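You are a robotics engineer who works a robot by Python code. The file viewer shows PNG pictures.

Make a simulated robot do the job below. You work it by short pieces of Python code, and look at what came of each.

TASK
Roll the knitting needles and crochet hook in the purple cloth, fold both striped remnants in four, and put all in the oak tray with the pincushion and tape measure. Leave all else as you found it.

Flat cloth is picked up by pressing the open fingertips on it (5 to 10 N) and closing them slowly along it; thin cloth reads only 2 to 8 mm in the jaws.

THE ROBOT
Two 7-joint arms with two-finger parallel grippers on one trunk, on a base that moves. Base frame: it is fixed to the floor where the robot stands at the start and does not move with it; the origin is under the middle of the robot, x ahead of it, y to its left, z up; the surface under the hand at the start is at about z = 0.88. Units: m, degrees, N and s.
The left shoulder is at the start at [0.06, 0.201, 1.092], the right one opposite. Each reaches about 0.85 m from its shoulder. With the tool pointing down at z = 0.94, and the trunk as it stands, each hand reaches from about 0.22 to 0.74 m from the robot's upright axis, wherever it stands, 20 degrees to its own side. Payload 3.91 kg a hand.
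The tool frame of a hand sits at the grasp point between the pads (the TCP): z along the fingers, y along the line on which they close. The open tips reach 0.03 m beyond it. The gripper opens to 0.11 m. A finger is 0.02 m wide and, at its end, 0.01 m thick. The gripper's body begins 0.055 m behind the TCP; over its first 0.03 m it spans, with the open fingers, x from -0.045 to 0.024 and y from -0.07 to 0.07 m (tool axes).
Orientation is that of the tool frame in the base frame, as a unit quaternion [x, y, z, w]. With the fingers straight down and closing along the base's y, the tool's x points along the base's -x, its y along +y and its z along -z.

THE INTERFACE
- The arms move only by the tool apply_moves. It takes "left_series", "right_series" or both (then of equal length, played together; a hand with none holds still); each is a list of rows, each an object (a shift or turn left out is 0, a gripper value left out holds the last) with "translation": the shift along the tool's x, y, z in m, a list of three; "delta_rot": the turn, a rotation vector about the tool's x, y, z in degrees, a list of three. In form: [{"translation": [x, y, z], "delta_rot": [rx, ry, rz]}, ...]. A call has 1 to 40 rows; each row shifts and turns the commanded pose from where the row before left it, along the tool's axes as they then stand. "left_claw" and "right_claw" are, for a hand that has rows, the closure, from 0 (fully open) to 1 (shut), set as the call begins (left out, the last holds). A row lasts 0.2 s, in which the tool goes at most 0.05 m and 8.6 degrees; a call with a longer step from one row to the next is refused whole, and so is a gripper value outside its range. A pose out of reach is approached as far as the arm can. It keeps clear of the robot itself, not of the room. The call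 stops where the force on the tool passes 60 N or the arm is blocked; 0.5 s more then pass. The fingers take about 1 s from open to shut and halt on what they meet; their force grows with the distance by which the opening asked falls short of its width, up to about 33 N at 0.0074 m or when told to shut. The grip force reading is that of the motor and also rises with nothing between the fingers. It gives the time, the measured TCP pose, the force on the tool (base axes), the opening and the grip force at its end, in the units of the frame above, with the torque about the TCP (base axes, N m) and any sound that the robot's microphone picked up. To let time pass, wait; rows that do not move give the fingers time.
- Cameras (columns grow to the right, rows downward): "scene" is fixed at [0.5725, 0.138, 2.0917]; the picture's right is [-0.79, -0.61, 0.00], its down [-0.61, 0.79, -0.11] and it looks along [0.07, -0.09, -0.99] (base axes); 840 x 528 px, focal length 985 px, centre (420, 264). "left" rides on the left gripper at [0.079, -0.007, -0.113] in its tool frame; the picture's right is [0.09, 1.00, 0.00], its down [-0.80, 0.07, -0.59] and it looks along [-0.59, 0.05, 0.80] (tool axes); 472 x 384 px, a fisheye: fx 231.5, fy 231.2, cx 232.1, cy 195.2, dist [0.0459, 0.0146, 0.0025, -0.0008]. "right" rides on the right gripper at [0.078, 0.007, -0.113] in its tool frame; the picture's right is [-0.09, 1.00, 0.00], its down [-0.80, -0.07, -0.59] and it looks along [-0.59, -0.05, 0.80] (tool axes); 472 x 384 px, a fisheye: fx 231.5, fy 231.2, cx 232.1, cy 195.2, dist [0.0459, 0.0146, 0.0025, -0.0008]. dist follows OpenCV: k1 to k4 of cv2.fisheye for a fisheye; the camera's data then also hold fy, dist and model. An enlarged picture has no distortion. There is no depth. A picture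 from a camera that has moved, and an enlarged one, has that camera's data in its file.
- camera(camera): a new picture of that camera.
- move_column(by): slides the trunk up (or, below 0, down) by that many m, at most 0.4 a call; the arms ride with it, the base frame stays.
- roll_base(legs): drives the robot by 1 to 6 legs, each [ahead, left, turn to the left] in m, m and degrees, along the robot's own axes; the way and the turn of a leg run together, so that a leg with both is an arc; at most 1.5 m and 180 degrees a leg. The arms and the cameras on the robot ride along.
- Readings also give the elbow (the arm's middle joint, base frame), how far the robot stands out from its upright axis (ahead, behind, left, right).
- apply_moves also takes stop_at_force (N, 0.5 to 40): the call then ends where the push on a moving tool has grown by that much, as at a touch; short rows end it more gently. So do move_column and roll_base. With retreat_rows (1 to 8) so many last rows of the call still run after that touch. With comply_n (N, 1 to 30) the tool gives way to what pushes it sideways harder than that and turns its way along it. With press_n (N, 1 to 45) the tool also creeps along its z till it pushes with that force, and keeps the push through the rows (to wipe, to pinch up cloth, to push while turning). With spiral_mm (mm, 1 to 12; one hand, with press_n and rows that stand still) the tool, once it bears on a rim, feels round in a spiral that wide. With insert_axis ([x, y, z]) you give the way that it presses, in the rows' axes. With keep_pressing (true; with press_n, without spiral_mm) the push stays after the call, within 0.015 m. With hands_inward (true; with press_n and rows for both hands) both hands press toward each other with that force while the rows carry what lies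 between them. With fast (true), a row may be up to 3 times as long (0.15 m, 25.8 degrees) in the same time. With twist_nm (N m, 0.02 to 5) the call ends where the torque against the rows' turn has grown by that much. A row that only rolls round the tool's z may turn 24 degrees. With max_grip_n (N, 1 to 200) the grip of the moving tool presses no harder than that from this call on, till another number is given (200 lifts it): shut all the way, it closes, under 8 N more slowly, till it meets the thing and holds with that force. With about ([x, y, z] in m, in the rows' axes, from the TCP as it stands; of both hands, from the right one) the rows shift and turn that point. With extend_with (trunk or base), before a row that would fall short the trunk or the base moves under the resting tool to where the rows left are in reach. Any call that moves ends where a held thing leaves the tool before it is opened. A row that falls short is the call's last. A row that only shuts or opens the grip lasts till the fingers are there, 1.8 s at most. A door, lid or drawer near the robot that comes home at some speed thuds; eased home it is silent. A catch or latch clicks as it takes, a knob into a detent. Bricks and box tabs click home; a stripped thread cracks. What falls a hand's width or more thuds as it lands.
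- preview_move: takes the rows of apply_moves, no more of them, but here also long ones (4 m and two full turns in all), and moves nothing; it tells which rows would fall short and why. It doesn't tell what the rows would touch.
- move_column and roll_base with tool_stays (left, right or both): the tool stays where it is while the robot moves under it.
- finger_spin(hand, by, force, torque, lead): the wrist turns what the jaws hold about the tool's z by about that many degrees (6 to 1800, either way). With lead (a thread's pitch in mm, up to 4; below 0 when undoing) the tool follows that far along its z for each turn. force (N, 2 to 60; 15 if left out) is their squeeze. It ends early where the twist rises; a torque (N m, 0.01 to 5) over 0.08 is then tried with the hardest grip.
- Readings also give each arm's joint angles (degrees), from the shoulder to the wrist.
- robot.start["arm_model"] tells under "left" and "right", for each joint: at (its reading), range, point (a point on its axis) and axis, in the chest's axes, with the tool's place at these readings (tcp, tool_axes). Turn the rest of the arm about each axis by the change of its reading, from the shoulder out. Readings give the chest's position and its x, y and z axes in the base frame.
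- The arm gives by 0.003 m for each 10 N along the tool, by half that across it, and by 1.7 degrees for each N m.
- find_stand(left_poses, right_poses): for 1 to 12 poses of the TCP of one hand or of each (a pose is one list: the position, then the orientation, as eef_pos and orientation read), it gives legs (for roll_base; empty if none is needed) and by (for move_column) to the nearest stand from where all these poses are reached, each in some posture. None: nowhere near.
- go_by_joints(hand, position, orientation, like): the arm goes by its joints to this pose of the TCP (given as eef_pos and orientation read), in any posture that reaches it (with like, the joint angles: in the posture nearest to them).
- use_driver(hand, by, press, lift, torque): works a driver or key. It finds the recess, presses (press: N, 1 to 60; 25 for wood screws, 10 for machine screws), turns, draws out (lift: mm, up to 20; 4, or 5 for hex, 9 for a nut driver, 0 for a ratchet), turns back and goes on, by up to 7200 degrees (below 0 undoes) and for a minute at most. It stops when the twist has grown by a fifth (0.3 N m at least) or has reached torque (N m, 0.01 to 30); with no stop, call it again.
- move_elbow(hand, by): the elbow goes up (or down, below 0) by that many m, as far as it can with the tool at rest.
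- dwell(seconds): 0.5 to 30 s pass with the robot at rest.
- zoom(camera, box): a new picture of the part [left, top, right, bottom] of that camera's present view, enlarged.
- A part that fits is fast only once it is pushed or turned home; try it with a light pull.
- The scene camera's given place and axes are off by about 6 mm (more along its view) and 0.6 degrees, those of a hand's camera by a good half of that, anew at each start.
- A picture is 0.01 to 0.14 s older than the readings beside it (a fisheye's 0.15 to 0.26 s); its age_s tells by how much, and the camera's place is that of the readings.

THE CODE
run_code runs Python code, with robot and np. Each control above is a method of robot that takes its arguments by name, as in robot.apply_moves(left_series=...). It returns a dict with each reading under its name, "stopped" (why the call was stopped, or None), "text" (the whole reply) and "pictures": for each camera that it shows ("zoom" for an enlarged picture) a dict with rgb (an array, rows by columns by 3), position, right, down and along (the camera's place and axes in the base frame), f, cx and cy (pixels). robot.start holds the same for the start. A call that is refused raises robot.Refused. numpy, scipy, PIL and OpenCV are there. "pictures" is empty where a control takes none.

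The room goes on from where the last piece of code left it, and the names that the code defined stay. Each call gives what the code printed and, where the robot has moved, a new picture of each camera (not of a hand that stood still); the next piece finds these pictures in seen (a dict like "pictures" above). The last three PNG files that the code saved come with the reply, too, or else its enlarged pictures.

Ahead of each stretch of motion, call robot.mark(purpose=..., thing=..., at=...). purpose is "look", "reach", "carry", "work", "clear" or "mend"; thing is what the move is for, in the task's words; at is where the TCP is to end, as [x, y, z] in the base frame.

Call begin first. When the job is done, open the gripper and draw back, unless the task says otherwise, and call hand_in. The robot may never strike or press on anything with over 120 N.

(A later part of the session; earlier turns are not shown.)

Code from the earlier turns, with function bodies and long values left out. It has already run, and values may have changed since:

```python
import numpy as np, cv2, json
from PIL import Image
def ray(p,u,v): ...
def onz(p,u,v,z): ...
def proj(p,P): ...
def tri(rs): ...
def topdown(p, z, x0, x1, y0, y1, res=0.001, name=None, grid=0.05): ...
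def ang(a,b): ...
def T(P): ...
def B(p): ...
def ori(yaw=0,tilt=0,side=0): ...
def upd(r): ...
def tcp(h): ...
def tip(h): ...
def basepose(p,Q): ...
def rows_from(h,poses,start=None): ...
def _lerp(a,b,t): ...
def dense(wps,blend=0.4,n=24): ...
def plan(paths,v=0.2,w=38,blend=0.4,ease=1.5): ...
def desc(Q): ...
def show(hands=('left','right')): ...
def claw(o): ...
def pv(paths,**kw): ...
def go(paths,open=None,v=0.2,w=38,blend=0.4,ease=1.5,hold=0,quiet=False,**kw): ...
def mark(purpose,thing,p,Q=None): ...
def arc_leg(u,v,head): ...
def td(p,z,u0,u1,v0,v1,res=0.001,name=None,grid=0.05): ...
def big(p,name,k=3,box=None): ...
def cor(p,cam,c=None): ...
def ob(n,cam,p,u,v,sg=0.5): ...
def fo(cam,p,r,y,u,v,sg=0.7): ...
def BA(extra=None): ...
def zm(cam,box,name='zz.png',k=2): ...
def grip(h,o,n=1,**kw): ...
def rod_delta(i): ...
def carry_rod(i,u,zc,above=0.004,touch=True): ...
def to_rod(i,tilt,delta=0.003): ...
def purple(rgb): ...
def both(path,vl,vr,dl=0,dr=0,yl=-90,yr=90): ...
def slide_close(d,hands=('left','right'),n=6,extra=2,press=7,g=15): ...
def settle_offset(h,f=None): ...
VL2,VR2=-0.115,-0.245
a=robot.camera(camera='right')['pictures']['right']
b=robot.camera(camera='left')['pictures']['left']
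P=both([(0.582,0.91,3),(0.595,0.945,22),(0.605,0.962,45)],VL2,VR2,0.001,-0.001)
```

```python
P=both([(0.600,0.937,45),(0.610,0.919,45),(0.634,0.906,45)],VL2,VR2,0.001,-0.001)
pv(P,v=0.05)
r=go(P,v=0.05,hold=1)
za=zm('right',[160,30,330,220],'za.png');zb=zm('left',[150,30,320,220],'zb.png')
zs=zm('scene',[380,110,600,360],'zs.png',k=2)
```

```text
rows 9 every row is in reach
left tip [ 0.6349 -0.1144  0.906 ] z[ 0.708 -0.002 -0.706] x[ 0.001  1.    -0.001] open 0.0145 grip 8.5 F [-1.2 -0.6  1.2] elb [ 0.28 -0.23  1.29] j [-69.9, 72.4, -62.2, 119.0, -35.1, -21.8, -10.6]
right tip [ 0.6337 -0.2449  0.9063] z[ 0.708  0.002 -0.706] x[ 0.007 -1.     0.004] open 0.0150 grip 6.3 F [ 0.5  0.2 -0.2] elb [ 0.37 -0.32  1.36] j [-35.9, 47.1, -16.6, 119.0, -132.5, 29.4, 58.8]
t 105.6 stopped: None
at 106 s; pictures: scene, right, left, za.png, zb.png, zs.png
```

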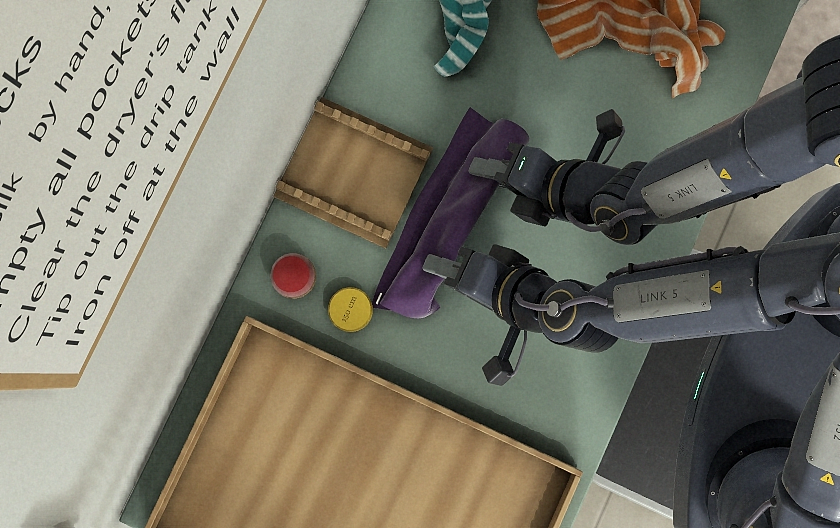

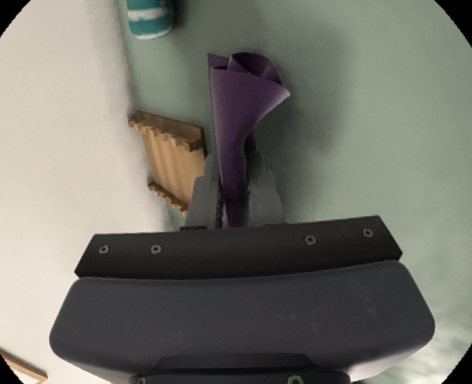

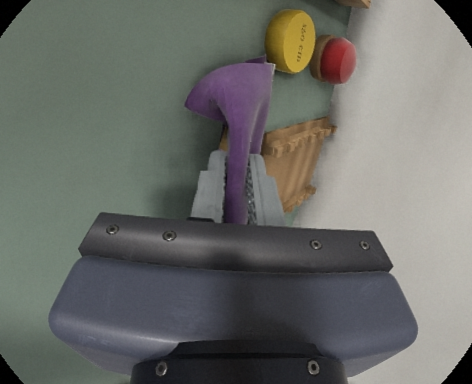

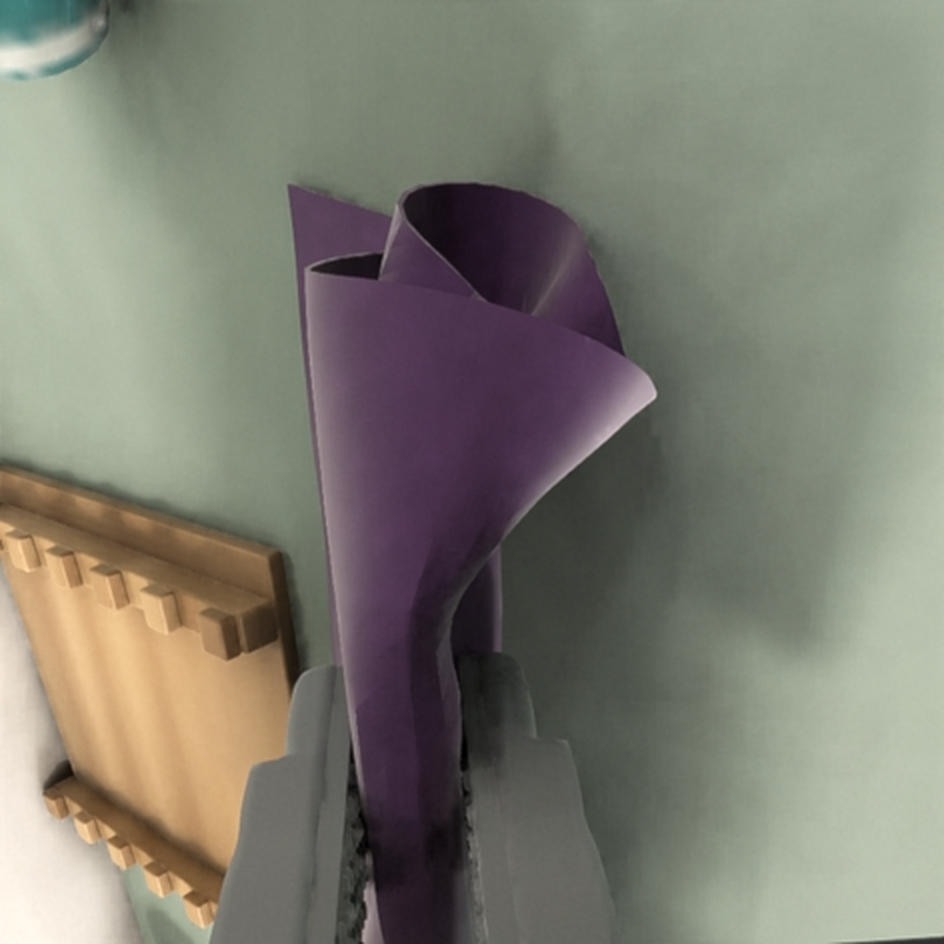

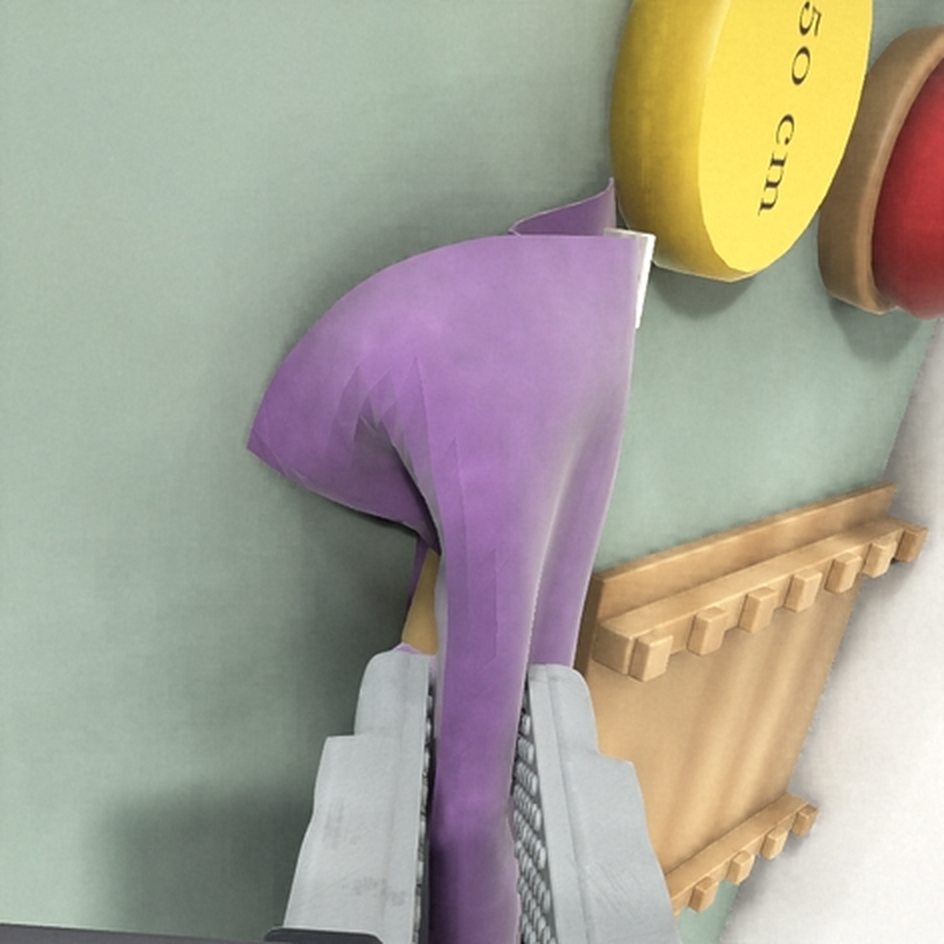

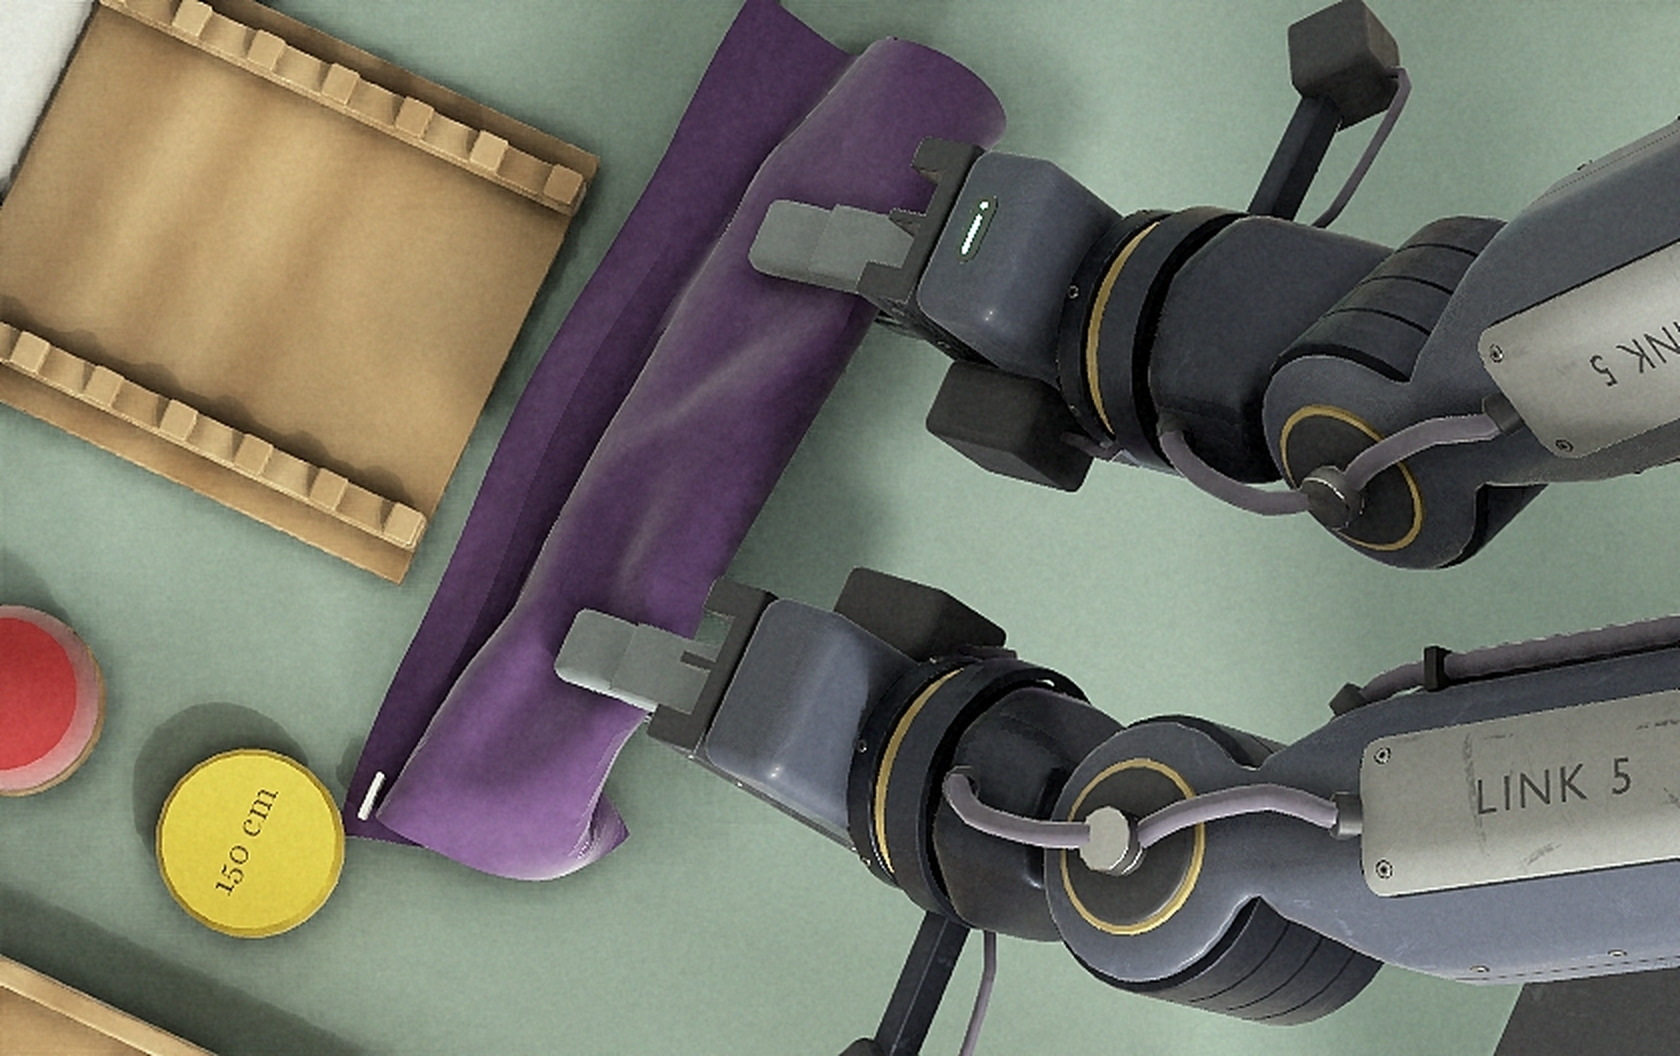

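```python
P=both([(0.626,0.900,54)],VL2,VR2,0.001,-0.001)
pv(P,v=0.03,w=15)
r=go(P,v=0.03,w=15)
Q=ori(90,54);d=Q.apply([0,0,-1])
P=both([(0.626+d[0]*0.02,0.901+d[2]*0.02,54),(0.626+d[0]*0.06,0.902+d[2]*0.06,54)],VL2,VR2,0.001,-0.001)
pv(P,v=0.04)
mark('clear','purple cloth',P['right'][-1][0],P['right'][-1][1])
r=grip(['left','right'],0.025)
r=go(P,v=0.04,hold=1)
za=zm('right',[130,10,360,240],'za.png');zb=zm('left',[120,10,350,240],'zb.png')
zs=zm('scene',[350,90,570,340],'zs.png',k=2)
```

```text
rows 5 every row is in reach
left tip [ 0.6272 -0.1145  0.9011] z[ 0.814  0.001 -0.581] x[-0.001  1.    -0.   ] open 0.0147 grip 9.7 F [-0.7  0.4  3.2] elb [ 0.28 -0.23  1.28] j [-68.8, 73.8, -54.8, 123.9, 3.4, -31.2, -44.4]
right tip [ 0.6242 -0.2448  0.9005] z[ 0.81  -0.002 -0.587] x[-0.004 -1.    -0.002] open 0.0150 grip 6.3 F [ 1.  -0.5  1.7] elb [ 0.39 -0.32  1.34] j [-32.5, 51.6, -11.2, 124.2, -143.4, 47.6, 71.0]
t 107.9 stopped: None
rows 9 every row is in reach
left tip [ 0.6271 -0.1152  0.8993] z[ 0.809 -0.    -0.588] x[-0.001  1.    -0.002] open 0.0247 grip 0.1 F [-0.1  0.1 -0.1] elb [ 0.28 -0.23  1.29] j [-68.5, 73.5, -54.5, 123.8, 3.0, -30.8, -44.3]
right tip [ 0.6243 -0.245   0.8996] z[ 0.81  -0.002 -0.587] x[-0.004 -1.    -0.002] open 0.0251 grip 0.1 F [-0.3 -0.3 -0.2] elb [ 0.39 -0.32  1.34] j [-32.4, 51.7, -11.2, 124.2, -143.5, 47.6, 71.1]
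t 109.4 stopped: None
left tip [ 0.5786 -0.1151  0.937 ] z[ 0.814  0.002 -0.581] x[-0.002  1.     0.001] open 0.0247 grip 0.0 F [ 0.1  0.1 -0.2] elb [ 0.22 -0.22  1.32] j [-78.9, 67.3, -57.8, 133.0, 4.1, -28.6, -45.3]
right tip [ 0.5764 -0.2448  0.937 ] z[ 0.81   0.    -0.586] x[-0.003 -1.    -0.004] open 0.0251 grip 0.0 F [-0.3 -0.2 -0.3] elb [ 0.35 -0.33  1.37] j [-39.1, 43.4, -10.8, 133.2, -136.6, 48.7, 69.1]
t 112.2 stopped: None
at 112 s; pictures: scene, right, left, za.png, zb.png, zs.png
```

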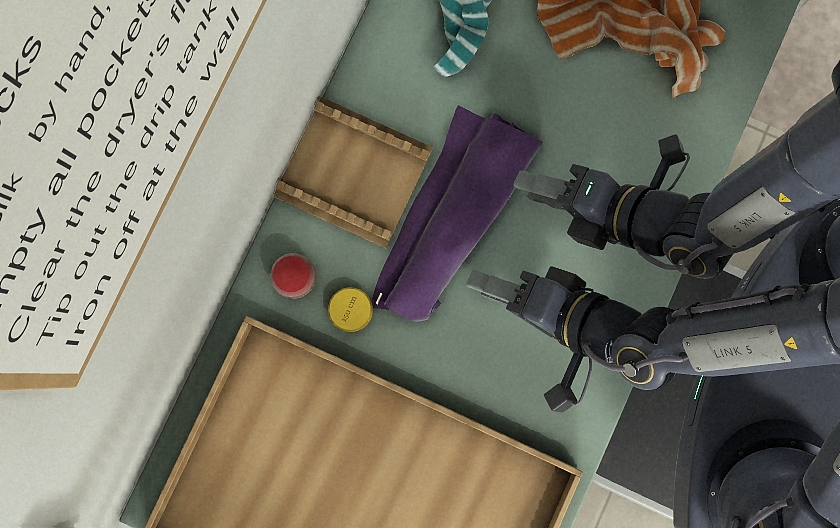

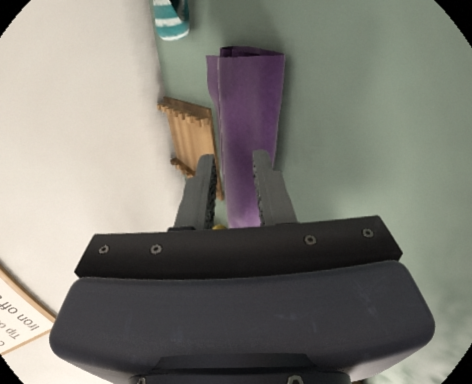

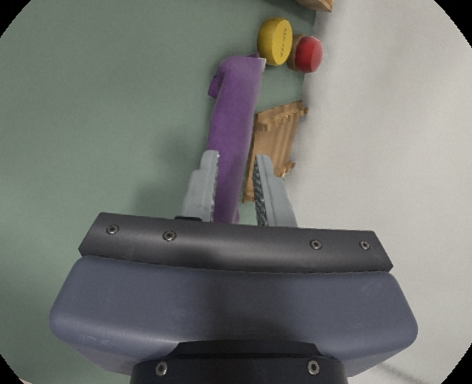

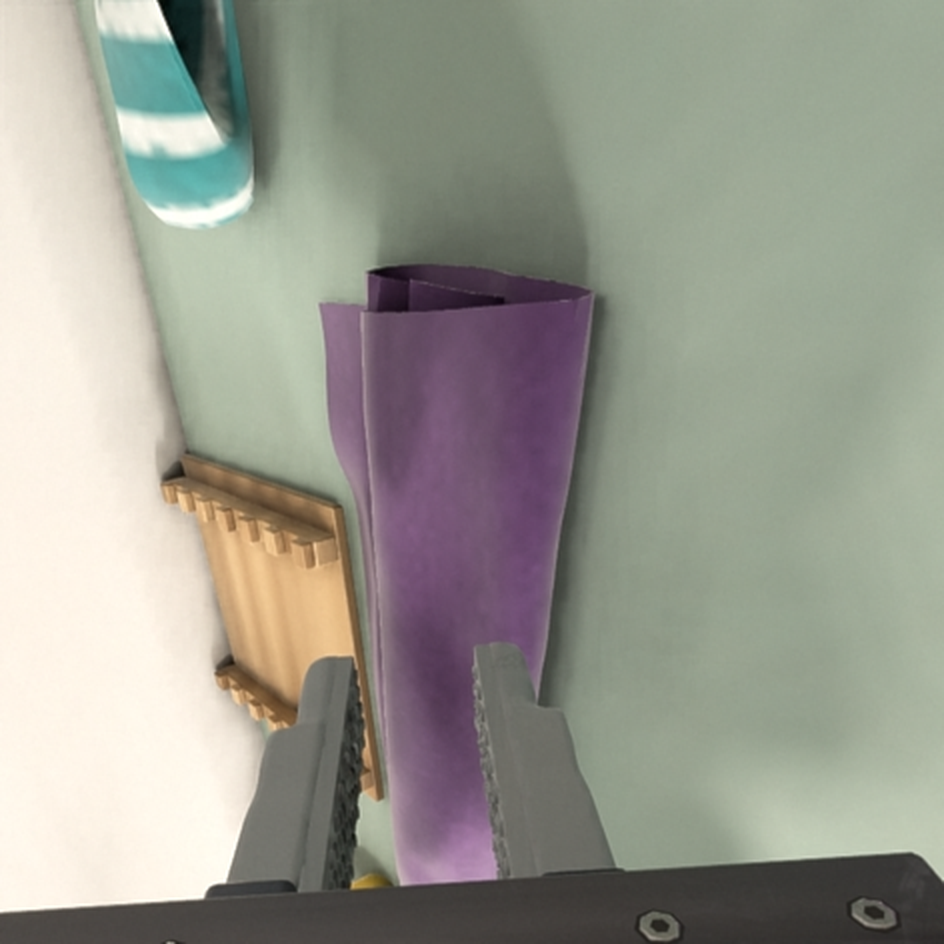

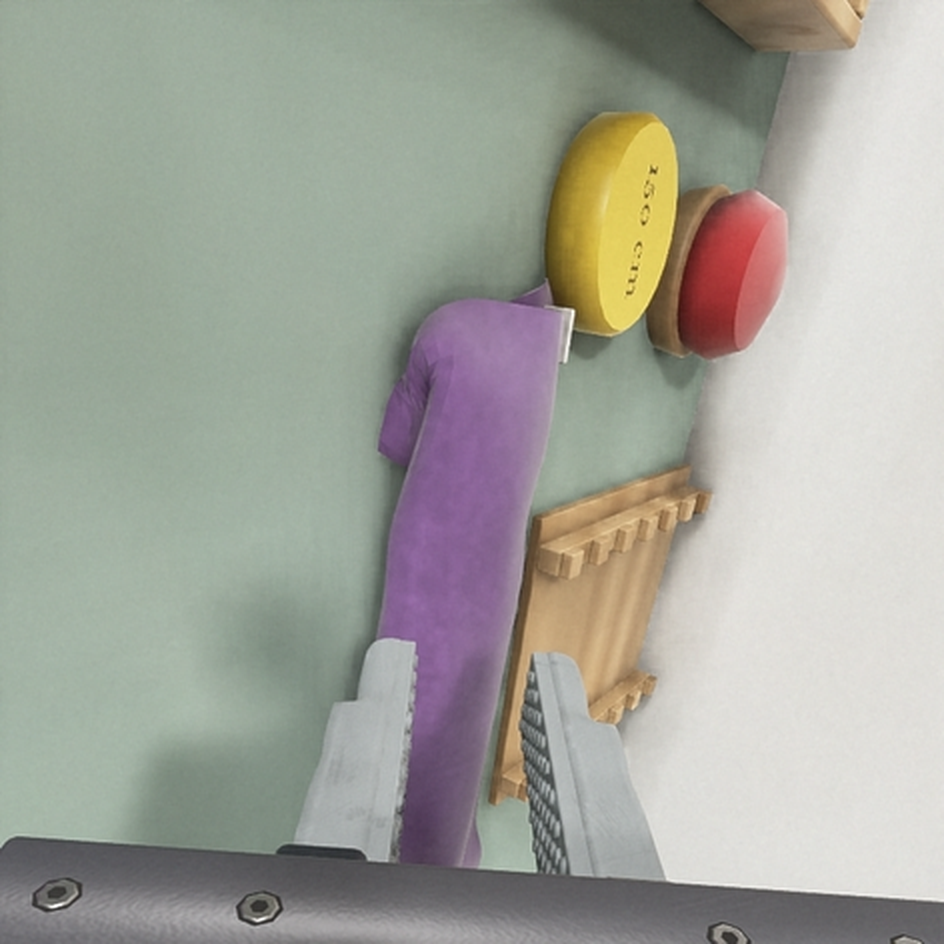

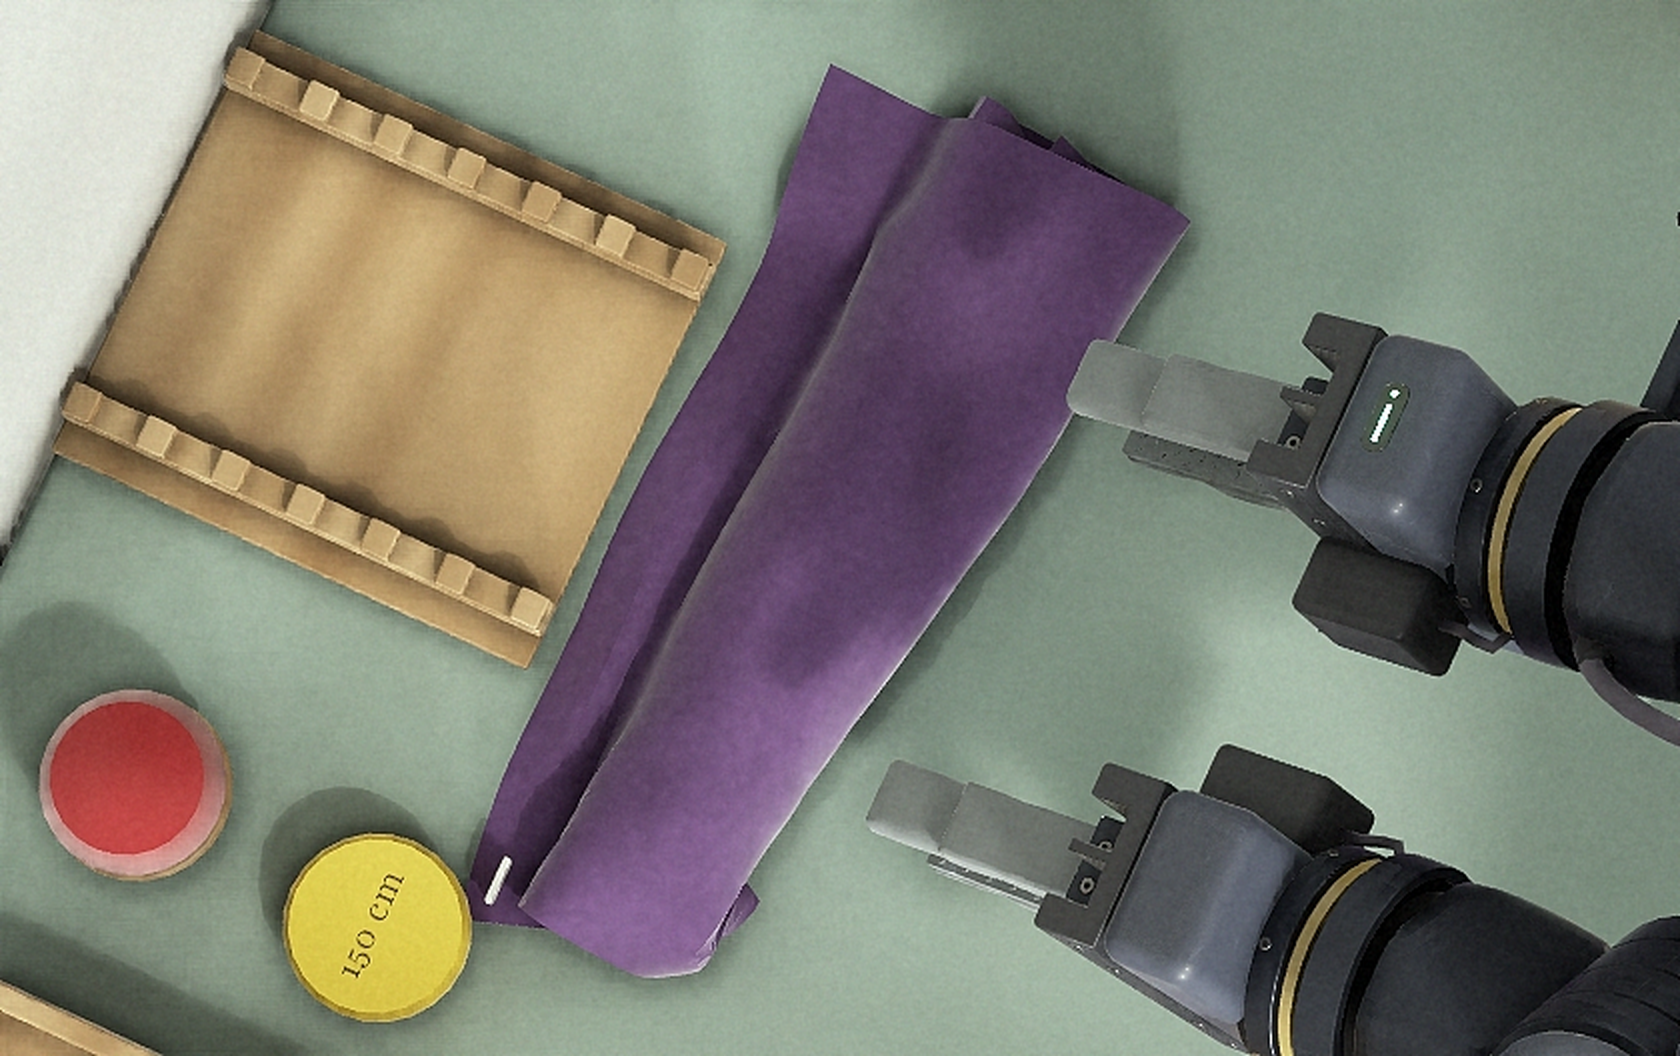

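```python
td(cor(zs,'scene'),0.885,0.56,0.74,-0.36,0.0,0.0003,'td.png',grid=0.02)
za=zm('right',[195,30,305,100],'za.png');zb=zm('left',[195,40,285,130],'zb.png')
```

```text
at 112 s; pictures: td.png, za.png, zb.png
```

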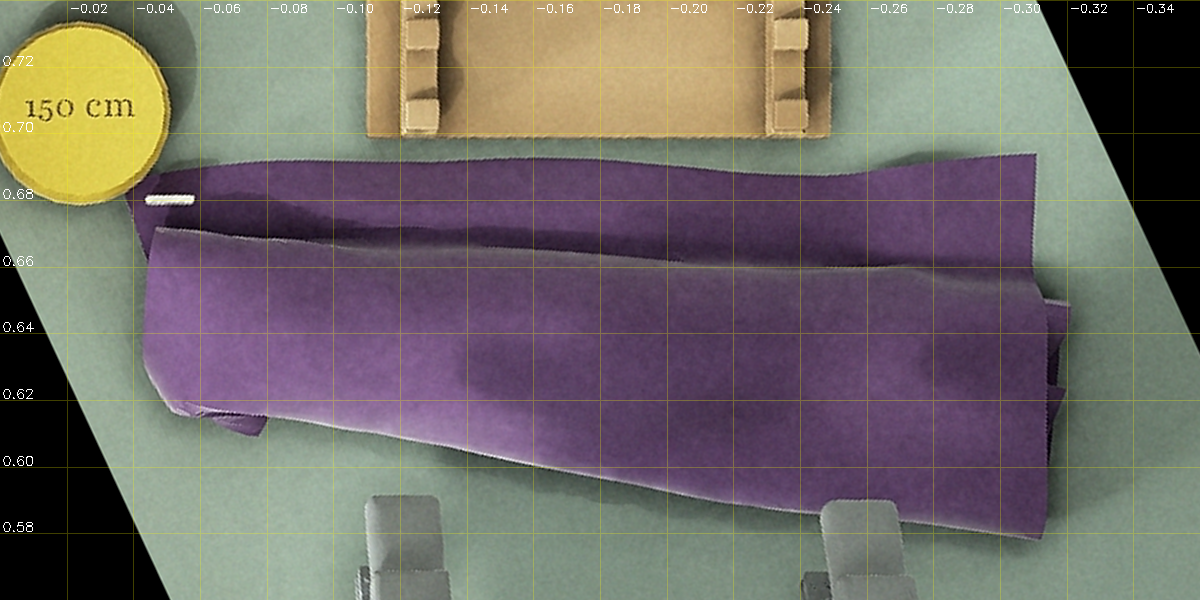

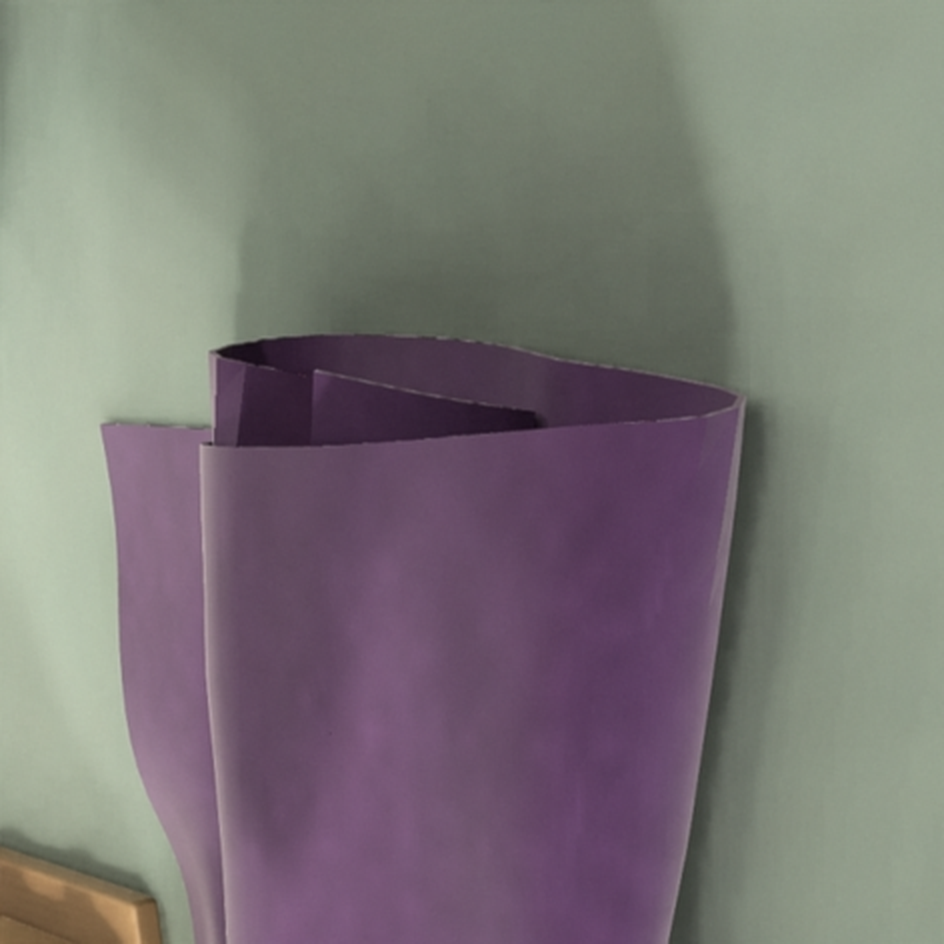

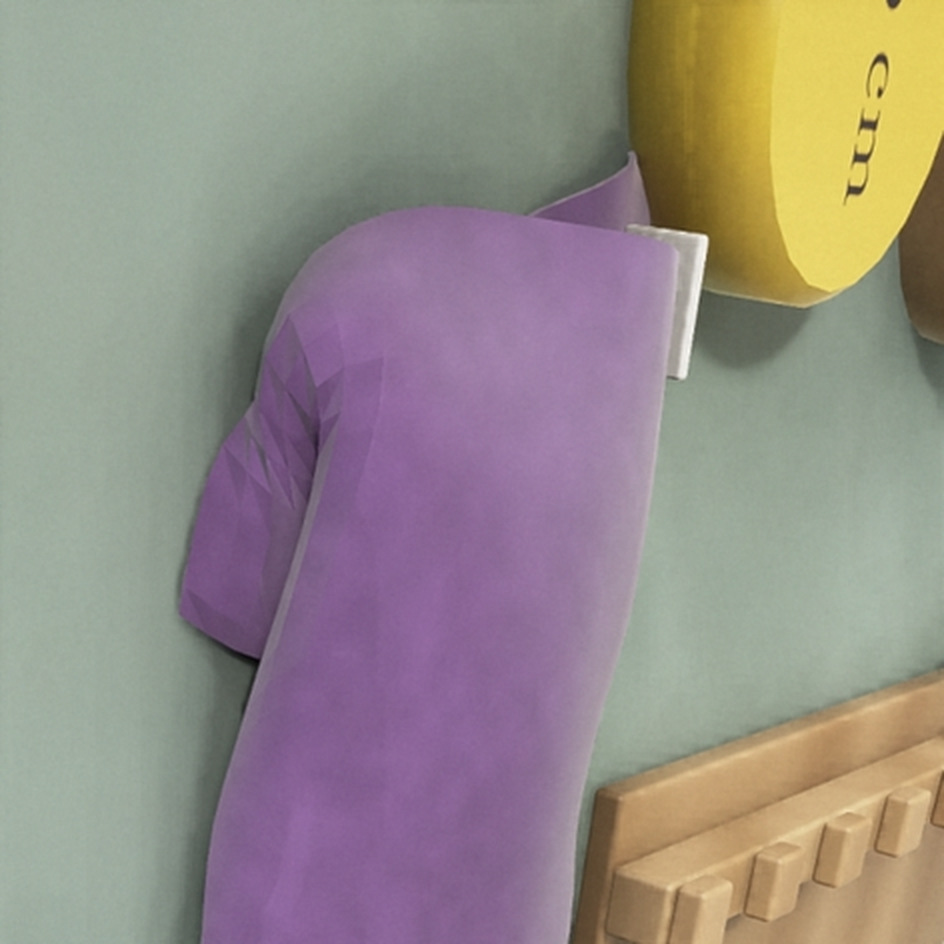

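```python
Q0=ori(0,0)
bp=basepose([0.66,-0.085,0.975],Q0)
mark('mend','purple cloth',[0.681,-0.09,0.881],Q0)
r=upd(robot.go_by_joints(hand='left',position=bp[:3],orientation=bp[3:],like=[-8,45,10,80,-30,60,30]));show(['left'])
```

```text
left tip [ 0.602  -0.1001  0.8924] z[ 0.55   0.058 -0.833] x[-0.081  0.997  0.016] open 0.0245 grip 0.0 F [-2.7 -0.3  7.2] elb [ 0.31 -0.14  1.35] j [-59.5, 56.0, -46.7, 118.1, -16.0, -2.2, -40.5]
t 113.8 stopped: stopped (left hand): the force on the tool passed its limit at 80 N (the readings are from after the stop); the commanded pose is now the measured one
at 114 s; hardest force stop 80 N; pictures: scene, left
```

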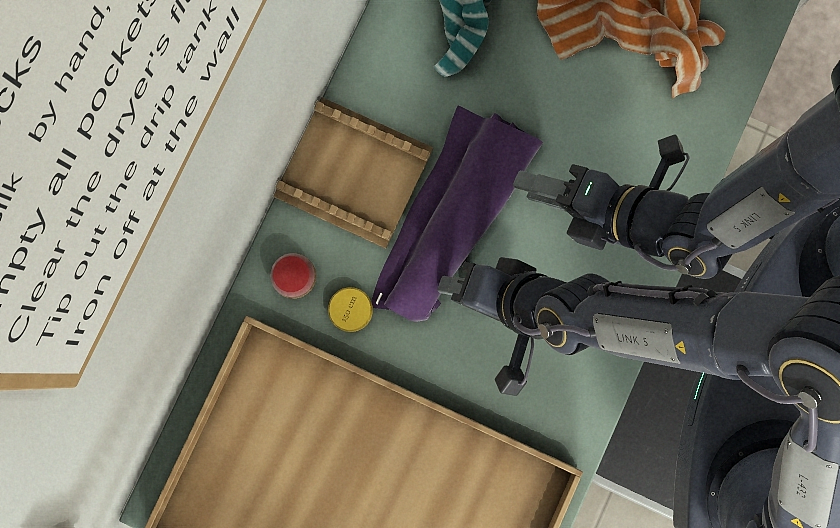

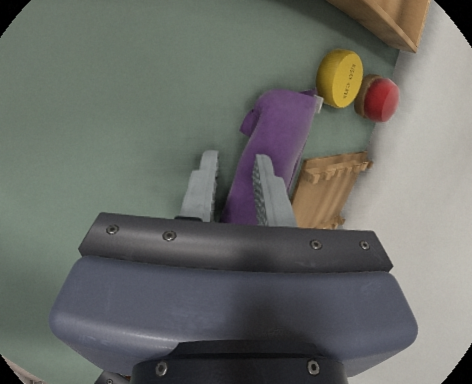

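```python
p0,Qc=tip('left')
P={'left':[(p0+[0,0.0,0.04],Qc),([0.62,-0.09,1.02],ori(-80,15))]}
pv(P)
mark('mend','purple cloth',[0.62,-0.09,1.02],Qc)
r=go(P,v=0.15)
```

```text
rows 5 every row is in reach
left tip [ 0.6202 -0.0912  1.018 ] z[ 0.261  0.002 -0.965] x[-0.168  0.985 -0.043] open 0.0247 grip 0.1 F [-0.1  0.1 -0.2] elb [ 0.3 -0.   1.4] j [-43.5, 33.6, -29.9, 96.0, -10.5, 46.0, -56.6]
t 116.2 stopped: None
at 116 s; pictures: scene, left
```

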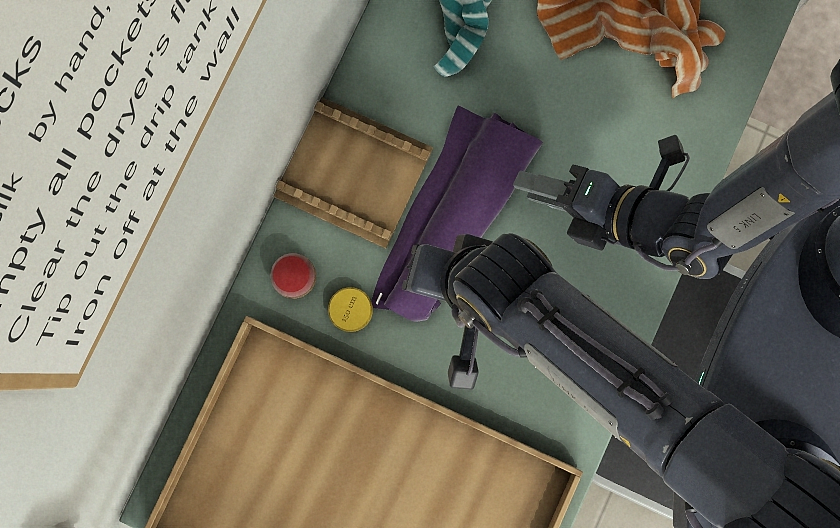

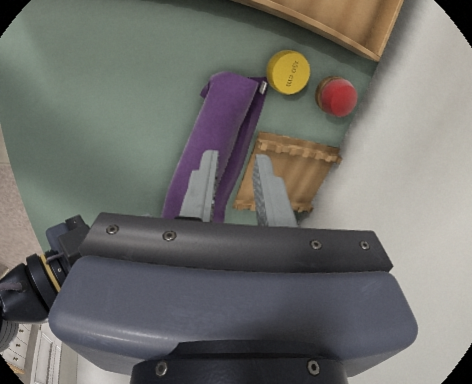

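```python
VL,VRr=-0.09,-0.27
P={'left':[([0.665,VL+0.01,0.97],ori(-15,3)),([0.681,VL,0.93],Q0),([0.681,VL,0.893],Q0)],
   'right':[([0.65,VRr-0.01,0.97],ori(15,8)),([0.678,VRr,0.93],Q0),([0.678,VRr,0.893],Q0)]}
pv(P)
mark('mend','purple cloth',[0.678,VRr,0.881],Q0)
r=go(P,v=0.15,open={'left':0.026,'right':0.026},hold=1)
za=zm('right',[110,0,380,240],'za.png');zb=zm('left',[100,0,370,240],'zb.png')
```

```text
rows 16 every row is in reach
left tip [ 0.6802 -0.09    0.8938] z[ 0.     0.002 -1.   ] x[-1.    -0.001 -0.   ] open 0.0247 grip 0.0 F [-0.1  0.1  0. ] elb [ 0.41 -0.08  1.3 ] j [-34.1, 62.5, -39.8, 72.3, 17.8, 57.5, 1.6]
right tip [ 0.6774 -0.271   0.8935] z[-0.    -0.002 -1.   ] x[-1.    -0.005  0.   ] open 0.0251 grip 0.2 F [ 0.2  0.1 -0.4] elb [ 0.44 -0.39  1.29] j [-12.8, 55.6, 0.3, 73.1, -23.7, 58.2, 26.4]
t 120.4 stopped: None
at 120 s; pictures: scene, right, left, za.png, zb.png
```

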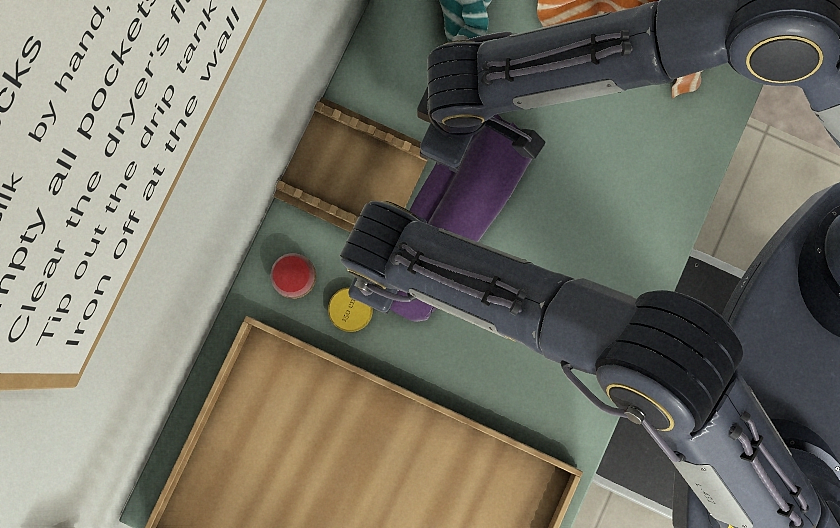

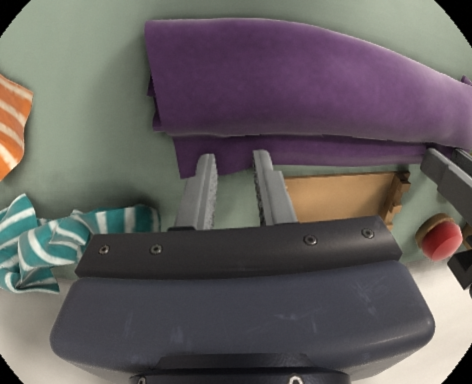

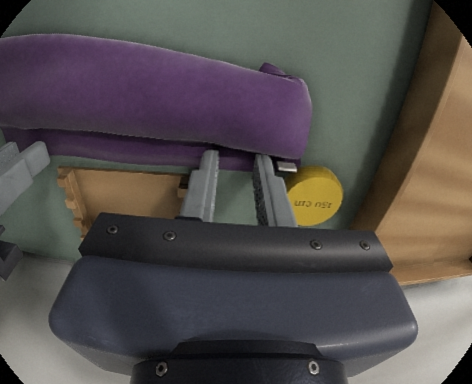

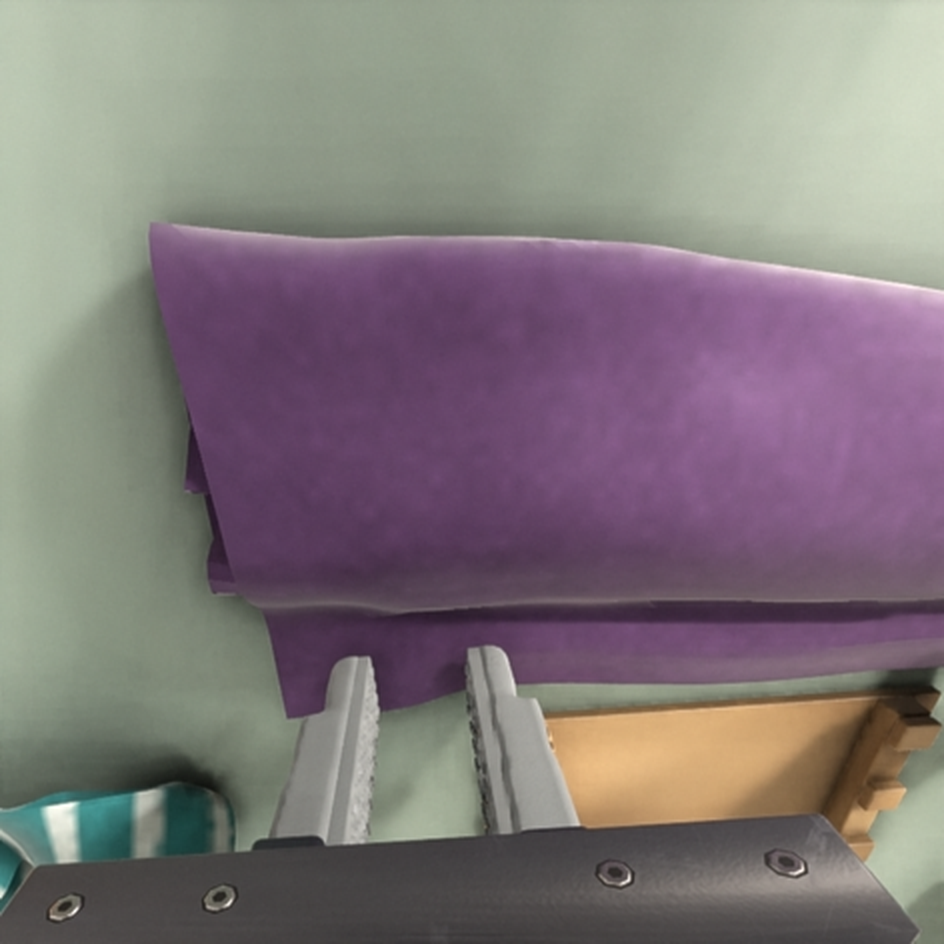

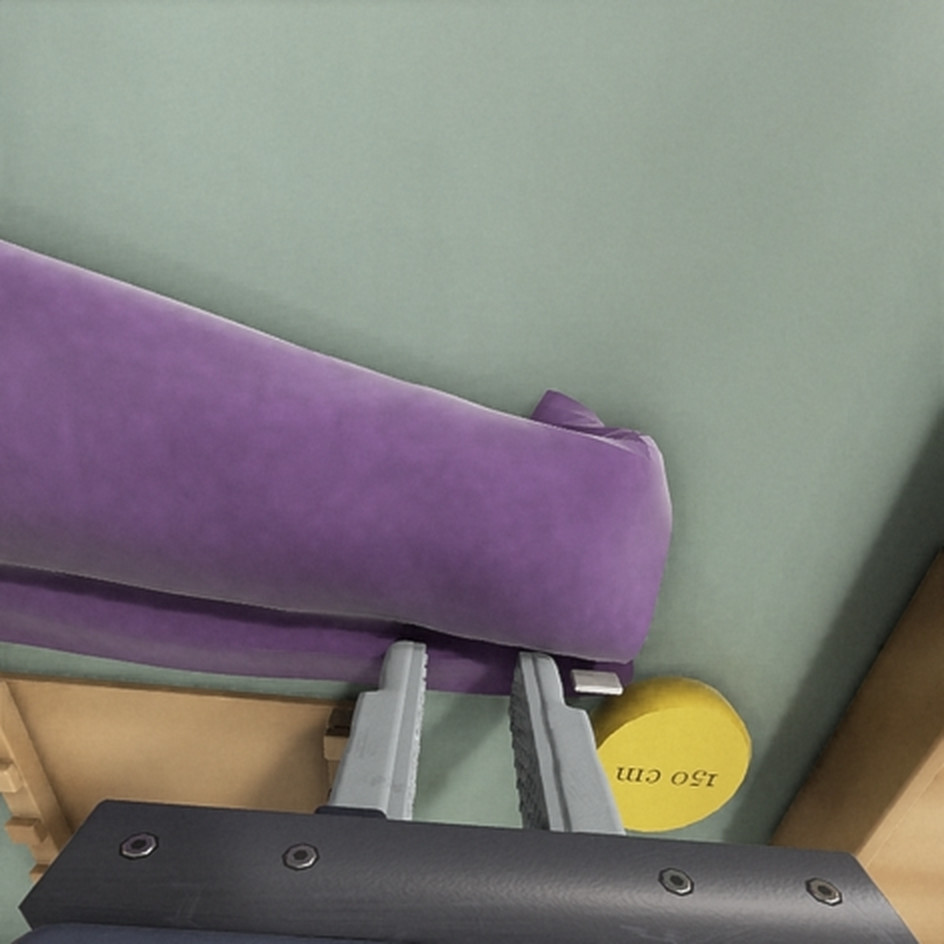

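```python
r=go({'left':[([0.681,VL,0.881],Q0)],'right':[([0.678,VRr,0.881],Q0)]},v=0.03,ease=0,hold=3,press_n=7)
r=slide_close({'left':[0,-0.010,0],'right':[0,0.010,0]},extra=3)
za=zm('right',[110,0,380,240],'za.png');zb=zm('left',[100,0,370,240],'zb.png')
```

```text
left tip [ 0.6815 -0.0899  0.8809] z[ 0.002  0.002 -1.   ] x[-1.    -0.001 -0.002] open 0.0247 grip 0.1 F [-0.8 -0.2  6.9] elb [ 0.42 -0.08  1.29] j [-33.2, 64.0, -39.1, 71.8, 17.9, 56.3, 1.5]
right tip [ 0.6784 -0.2695  0.8816] z[ 0.002 -0.    -1.   ] x[-1.     0.005 -0.002] open 0.0250 grip 0.1 F [-1.2 -0.5  7.3] elb [ 0.44 -0.39  1.29] j [-12.6, 57.1, 0.0, 72.6, -23.6, 57.0, 26.9]
t 121.8 stopped: None
left tip [ 0.6821 -0.0999  0.881 ] z[ 0.002 -0.002 -1.   ] x[-1.    -0.003 -0.002] open 0.0021 grip 16.7 F [-0.9  1.3  6.3] elb [ 0.42 -0.09  1.29] j [-33.8, 64.4, -38.7, 71.3, 18.0, 56.5, 2.5]
right tip [ 0.6794 -0.2594  0.8816] z[ 0.006 -0.001 -1.   ] x[-1.     0.005 -0.006] open 0.0019 grip 17.7 F [ 1.  -0.8  5.5] elb [ 0.44 -0.38  1.29] j [-13.6, 57.7, 0.0, 72.0, -23.5, 57.1, 27.8]
t 124.4 stopped: None
at 125 s; pictures: scene, right, left, za.png, zb.png
```

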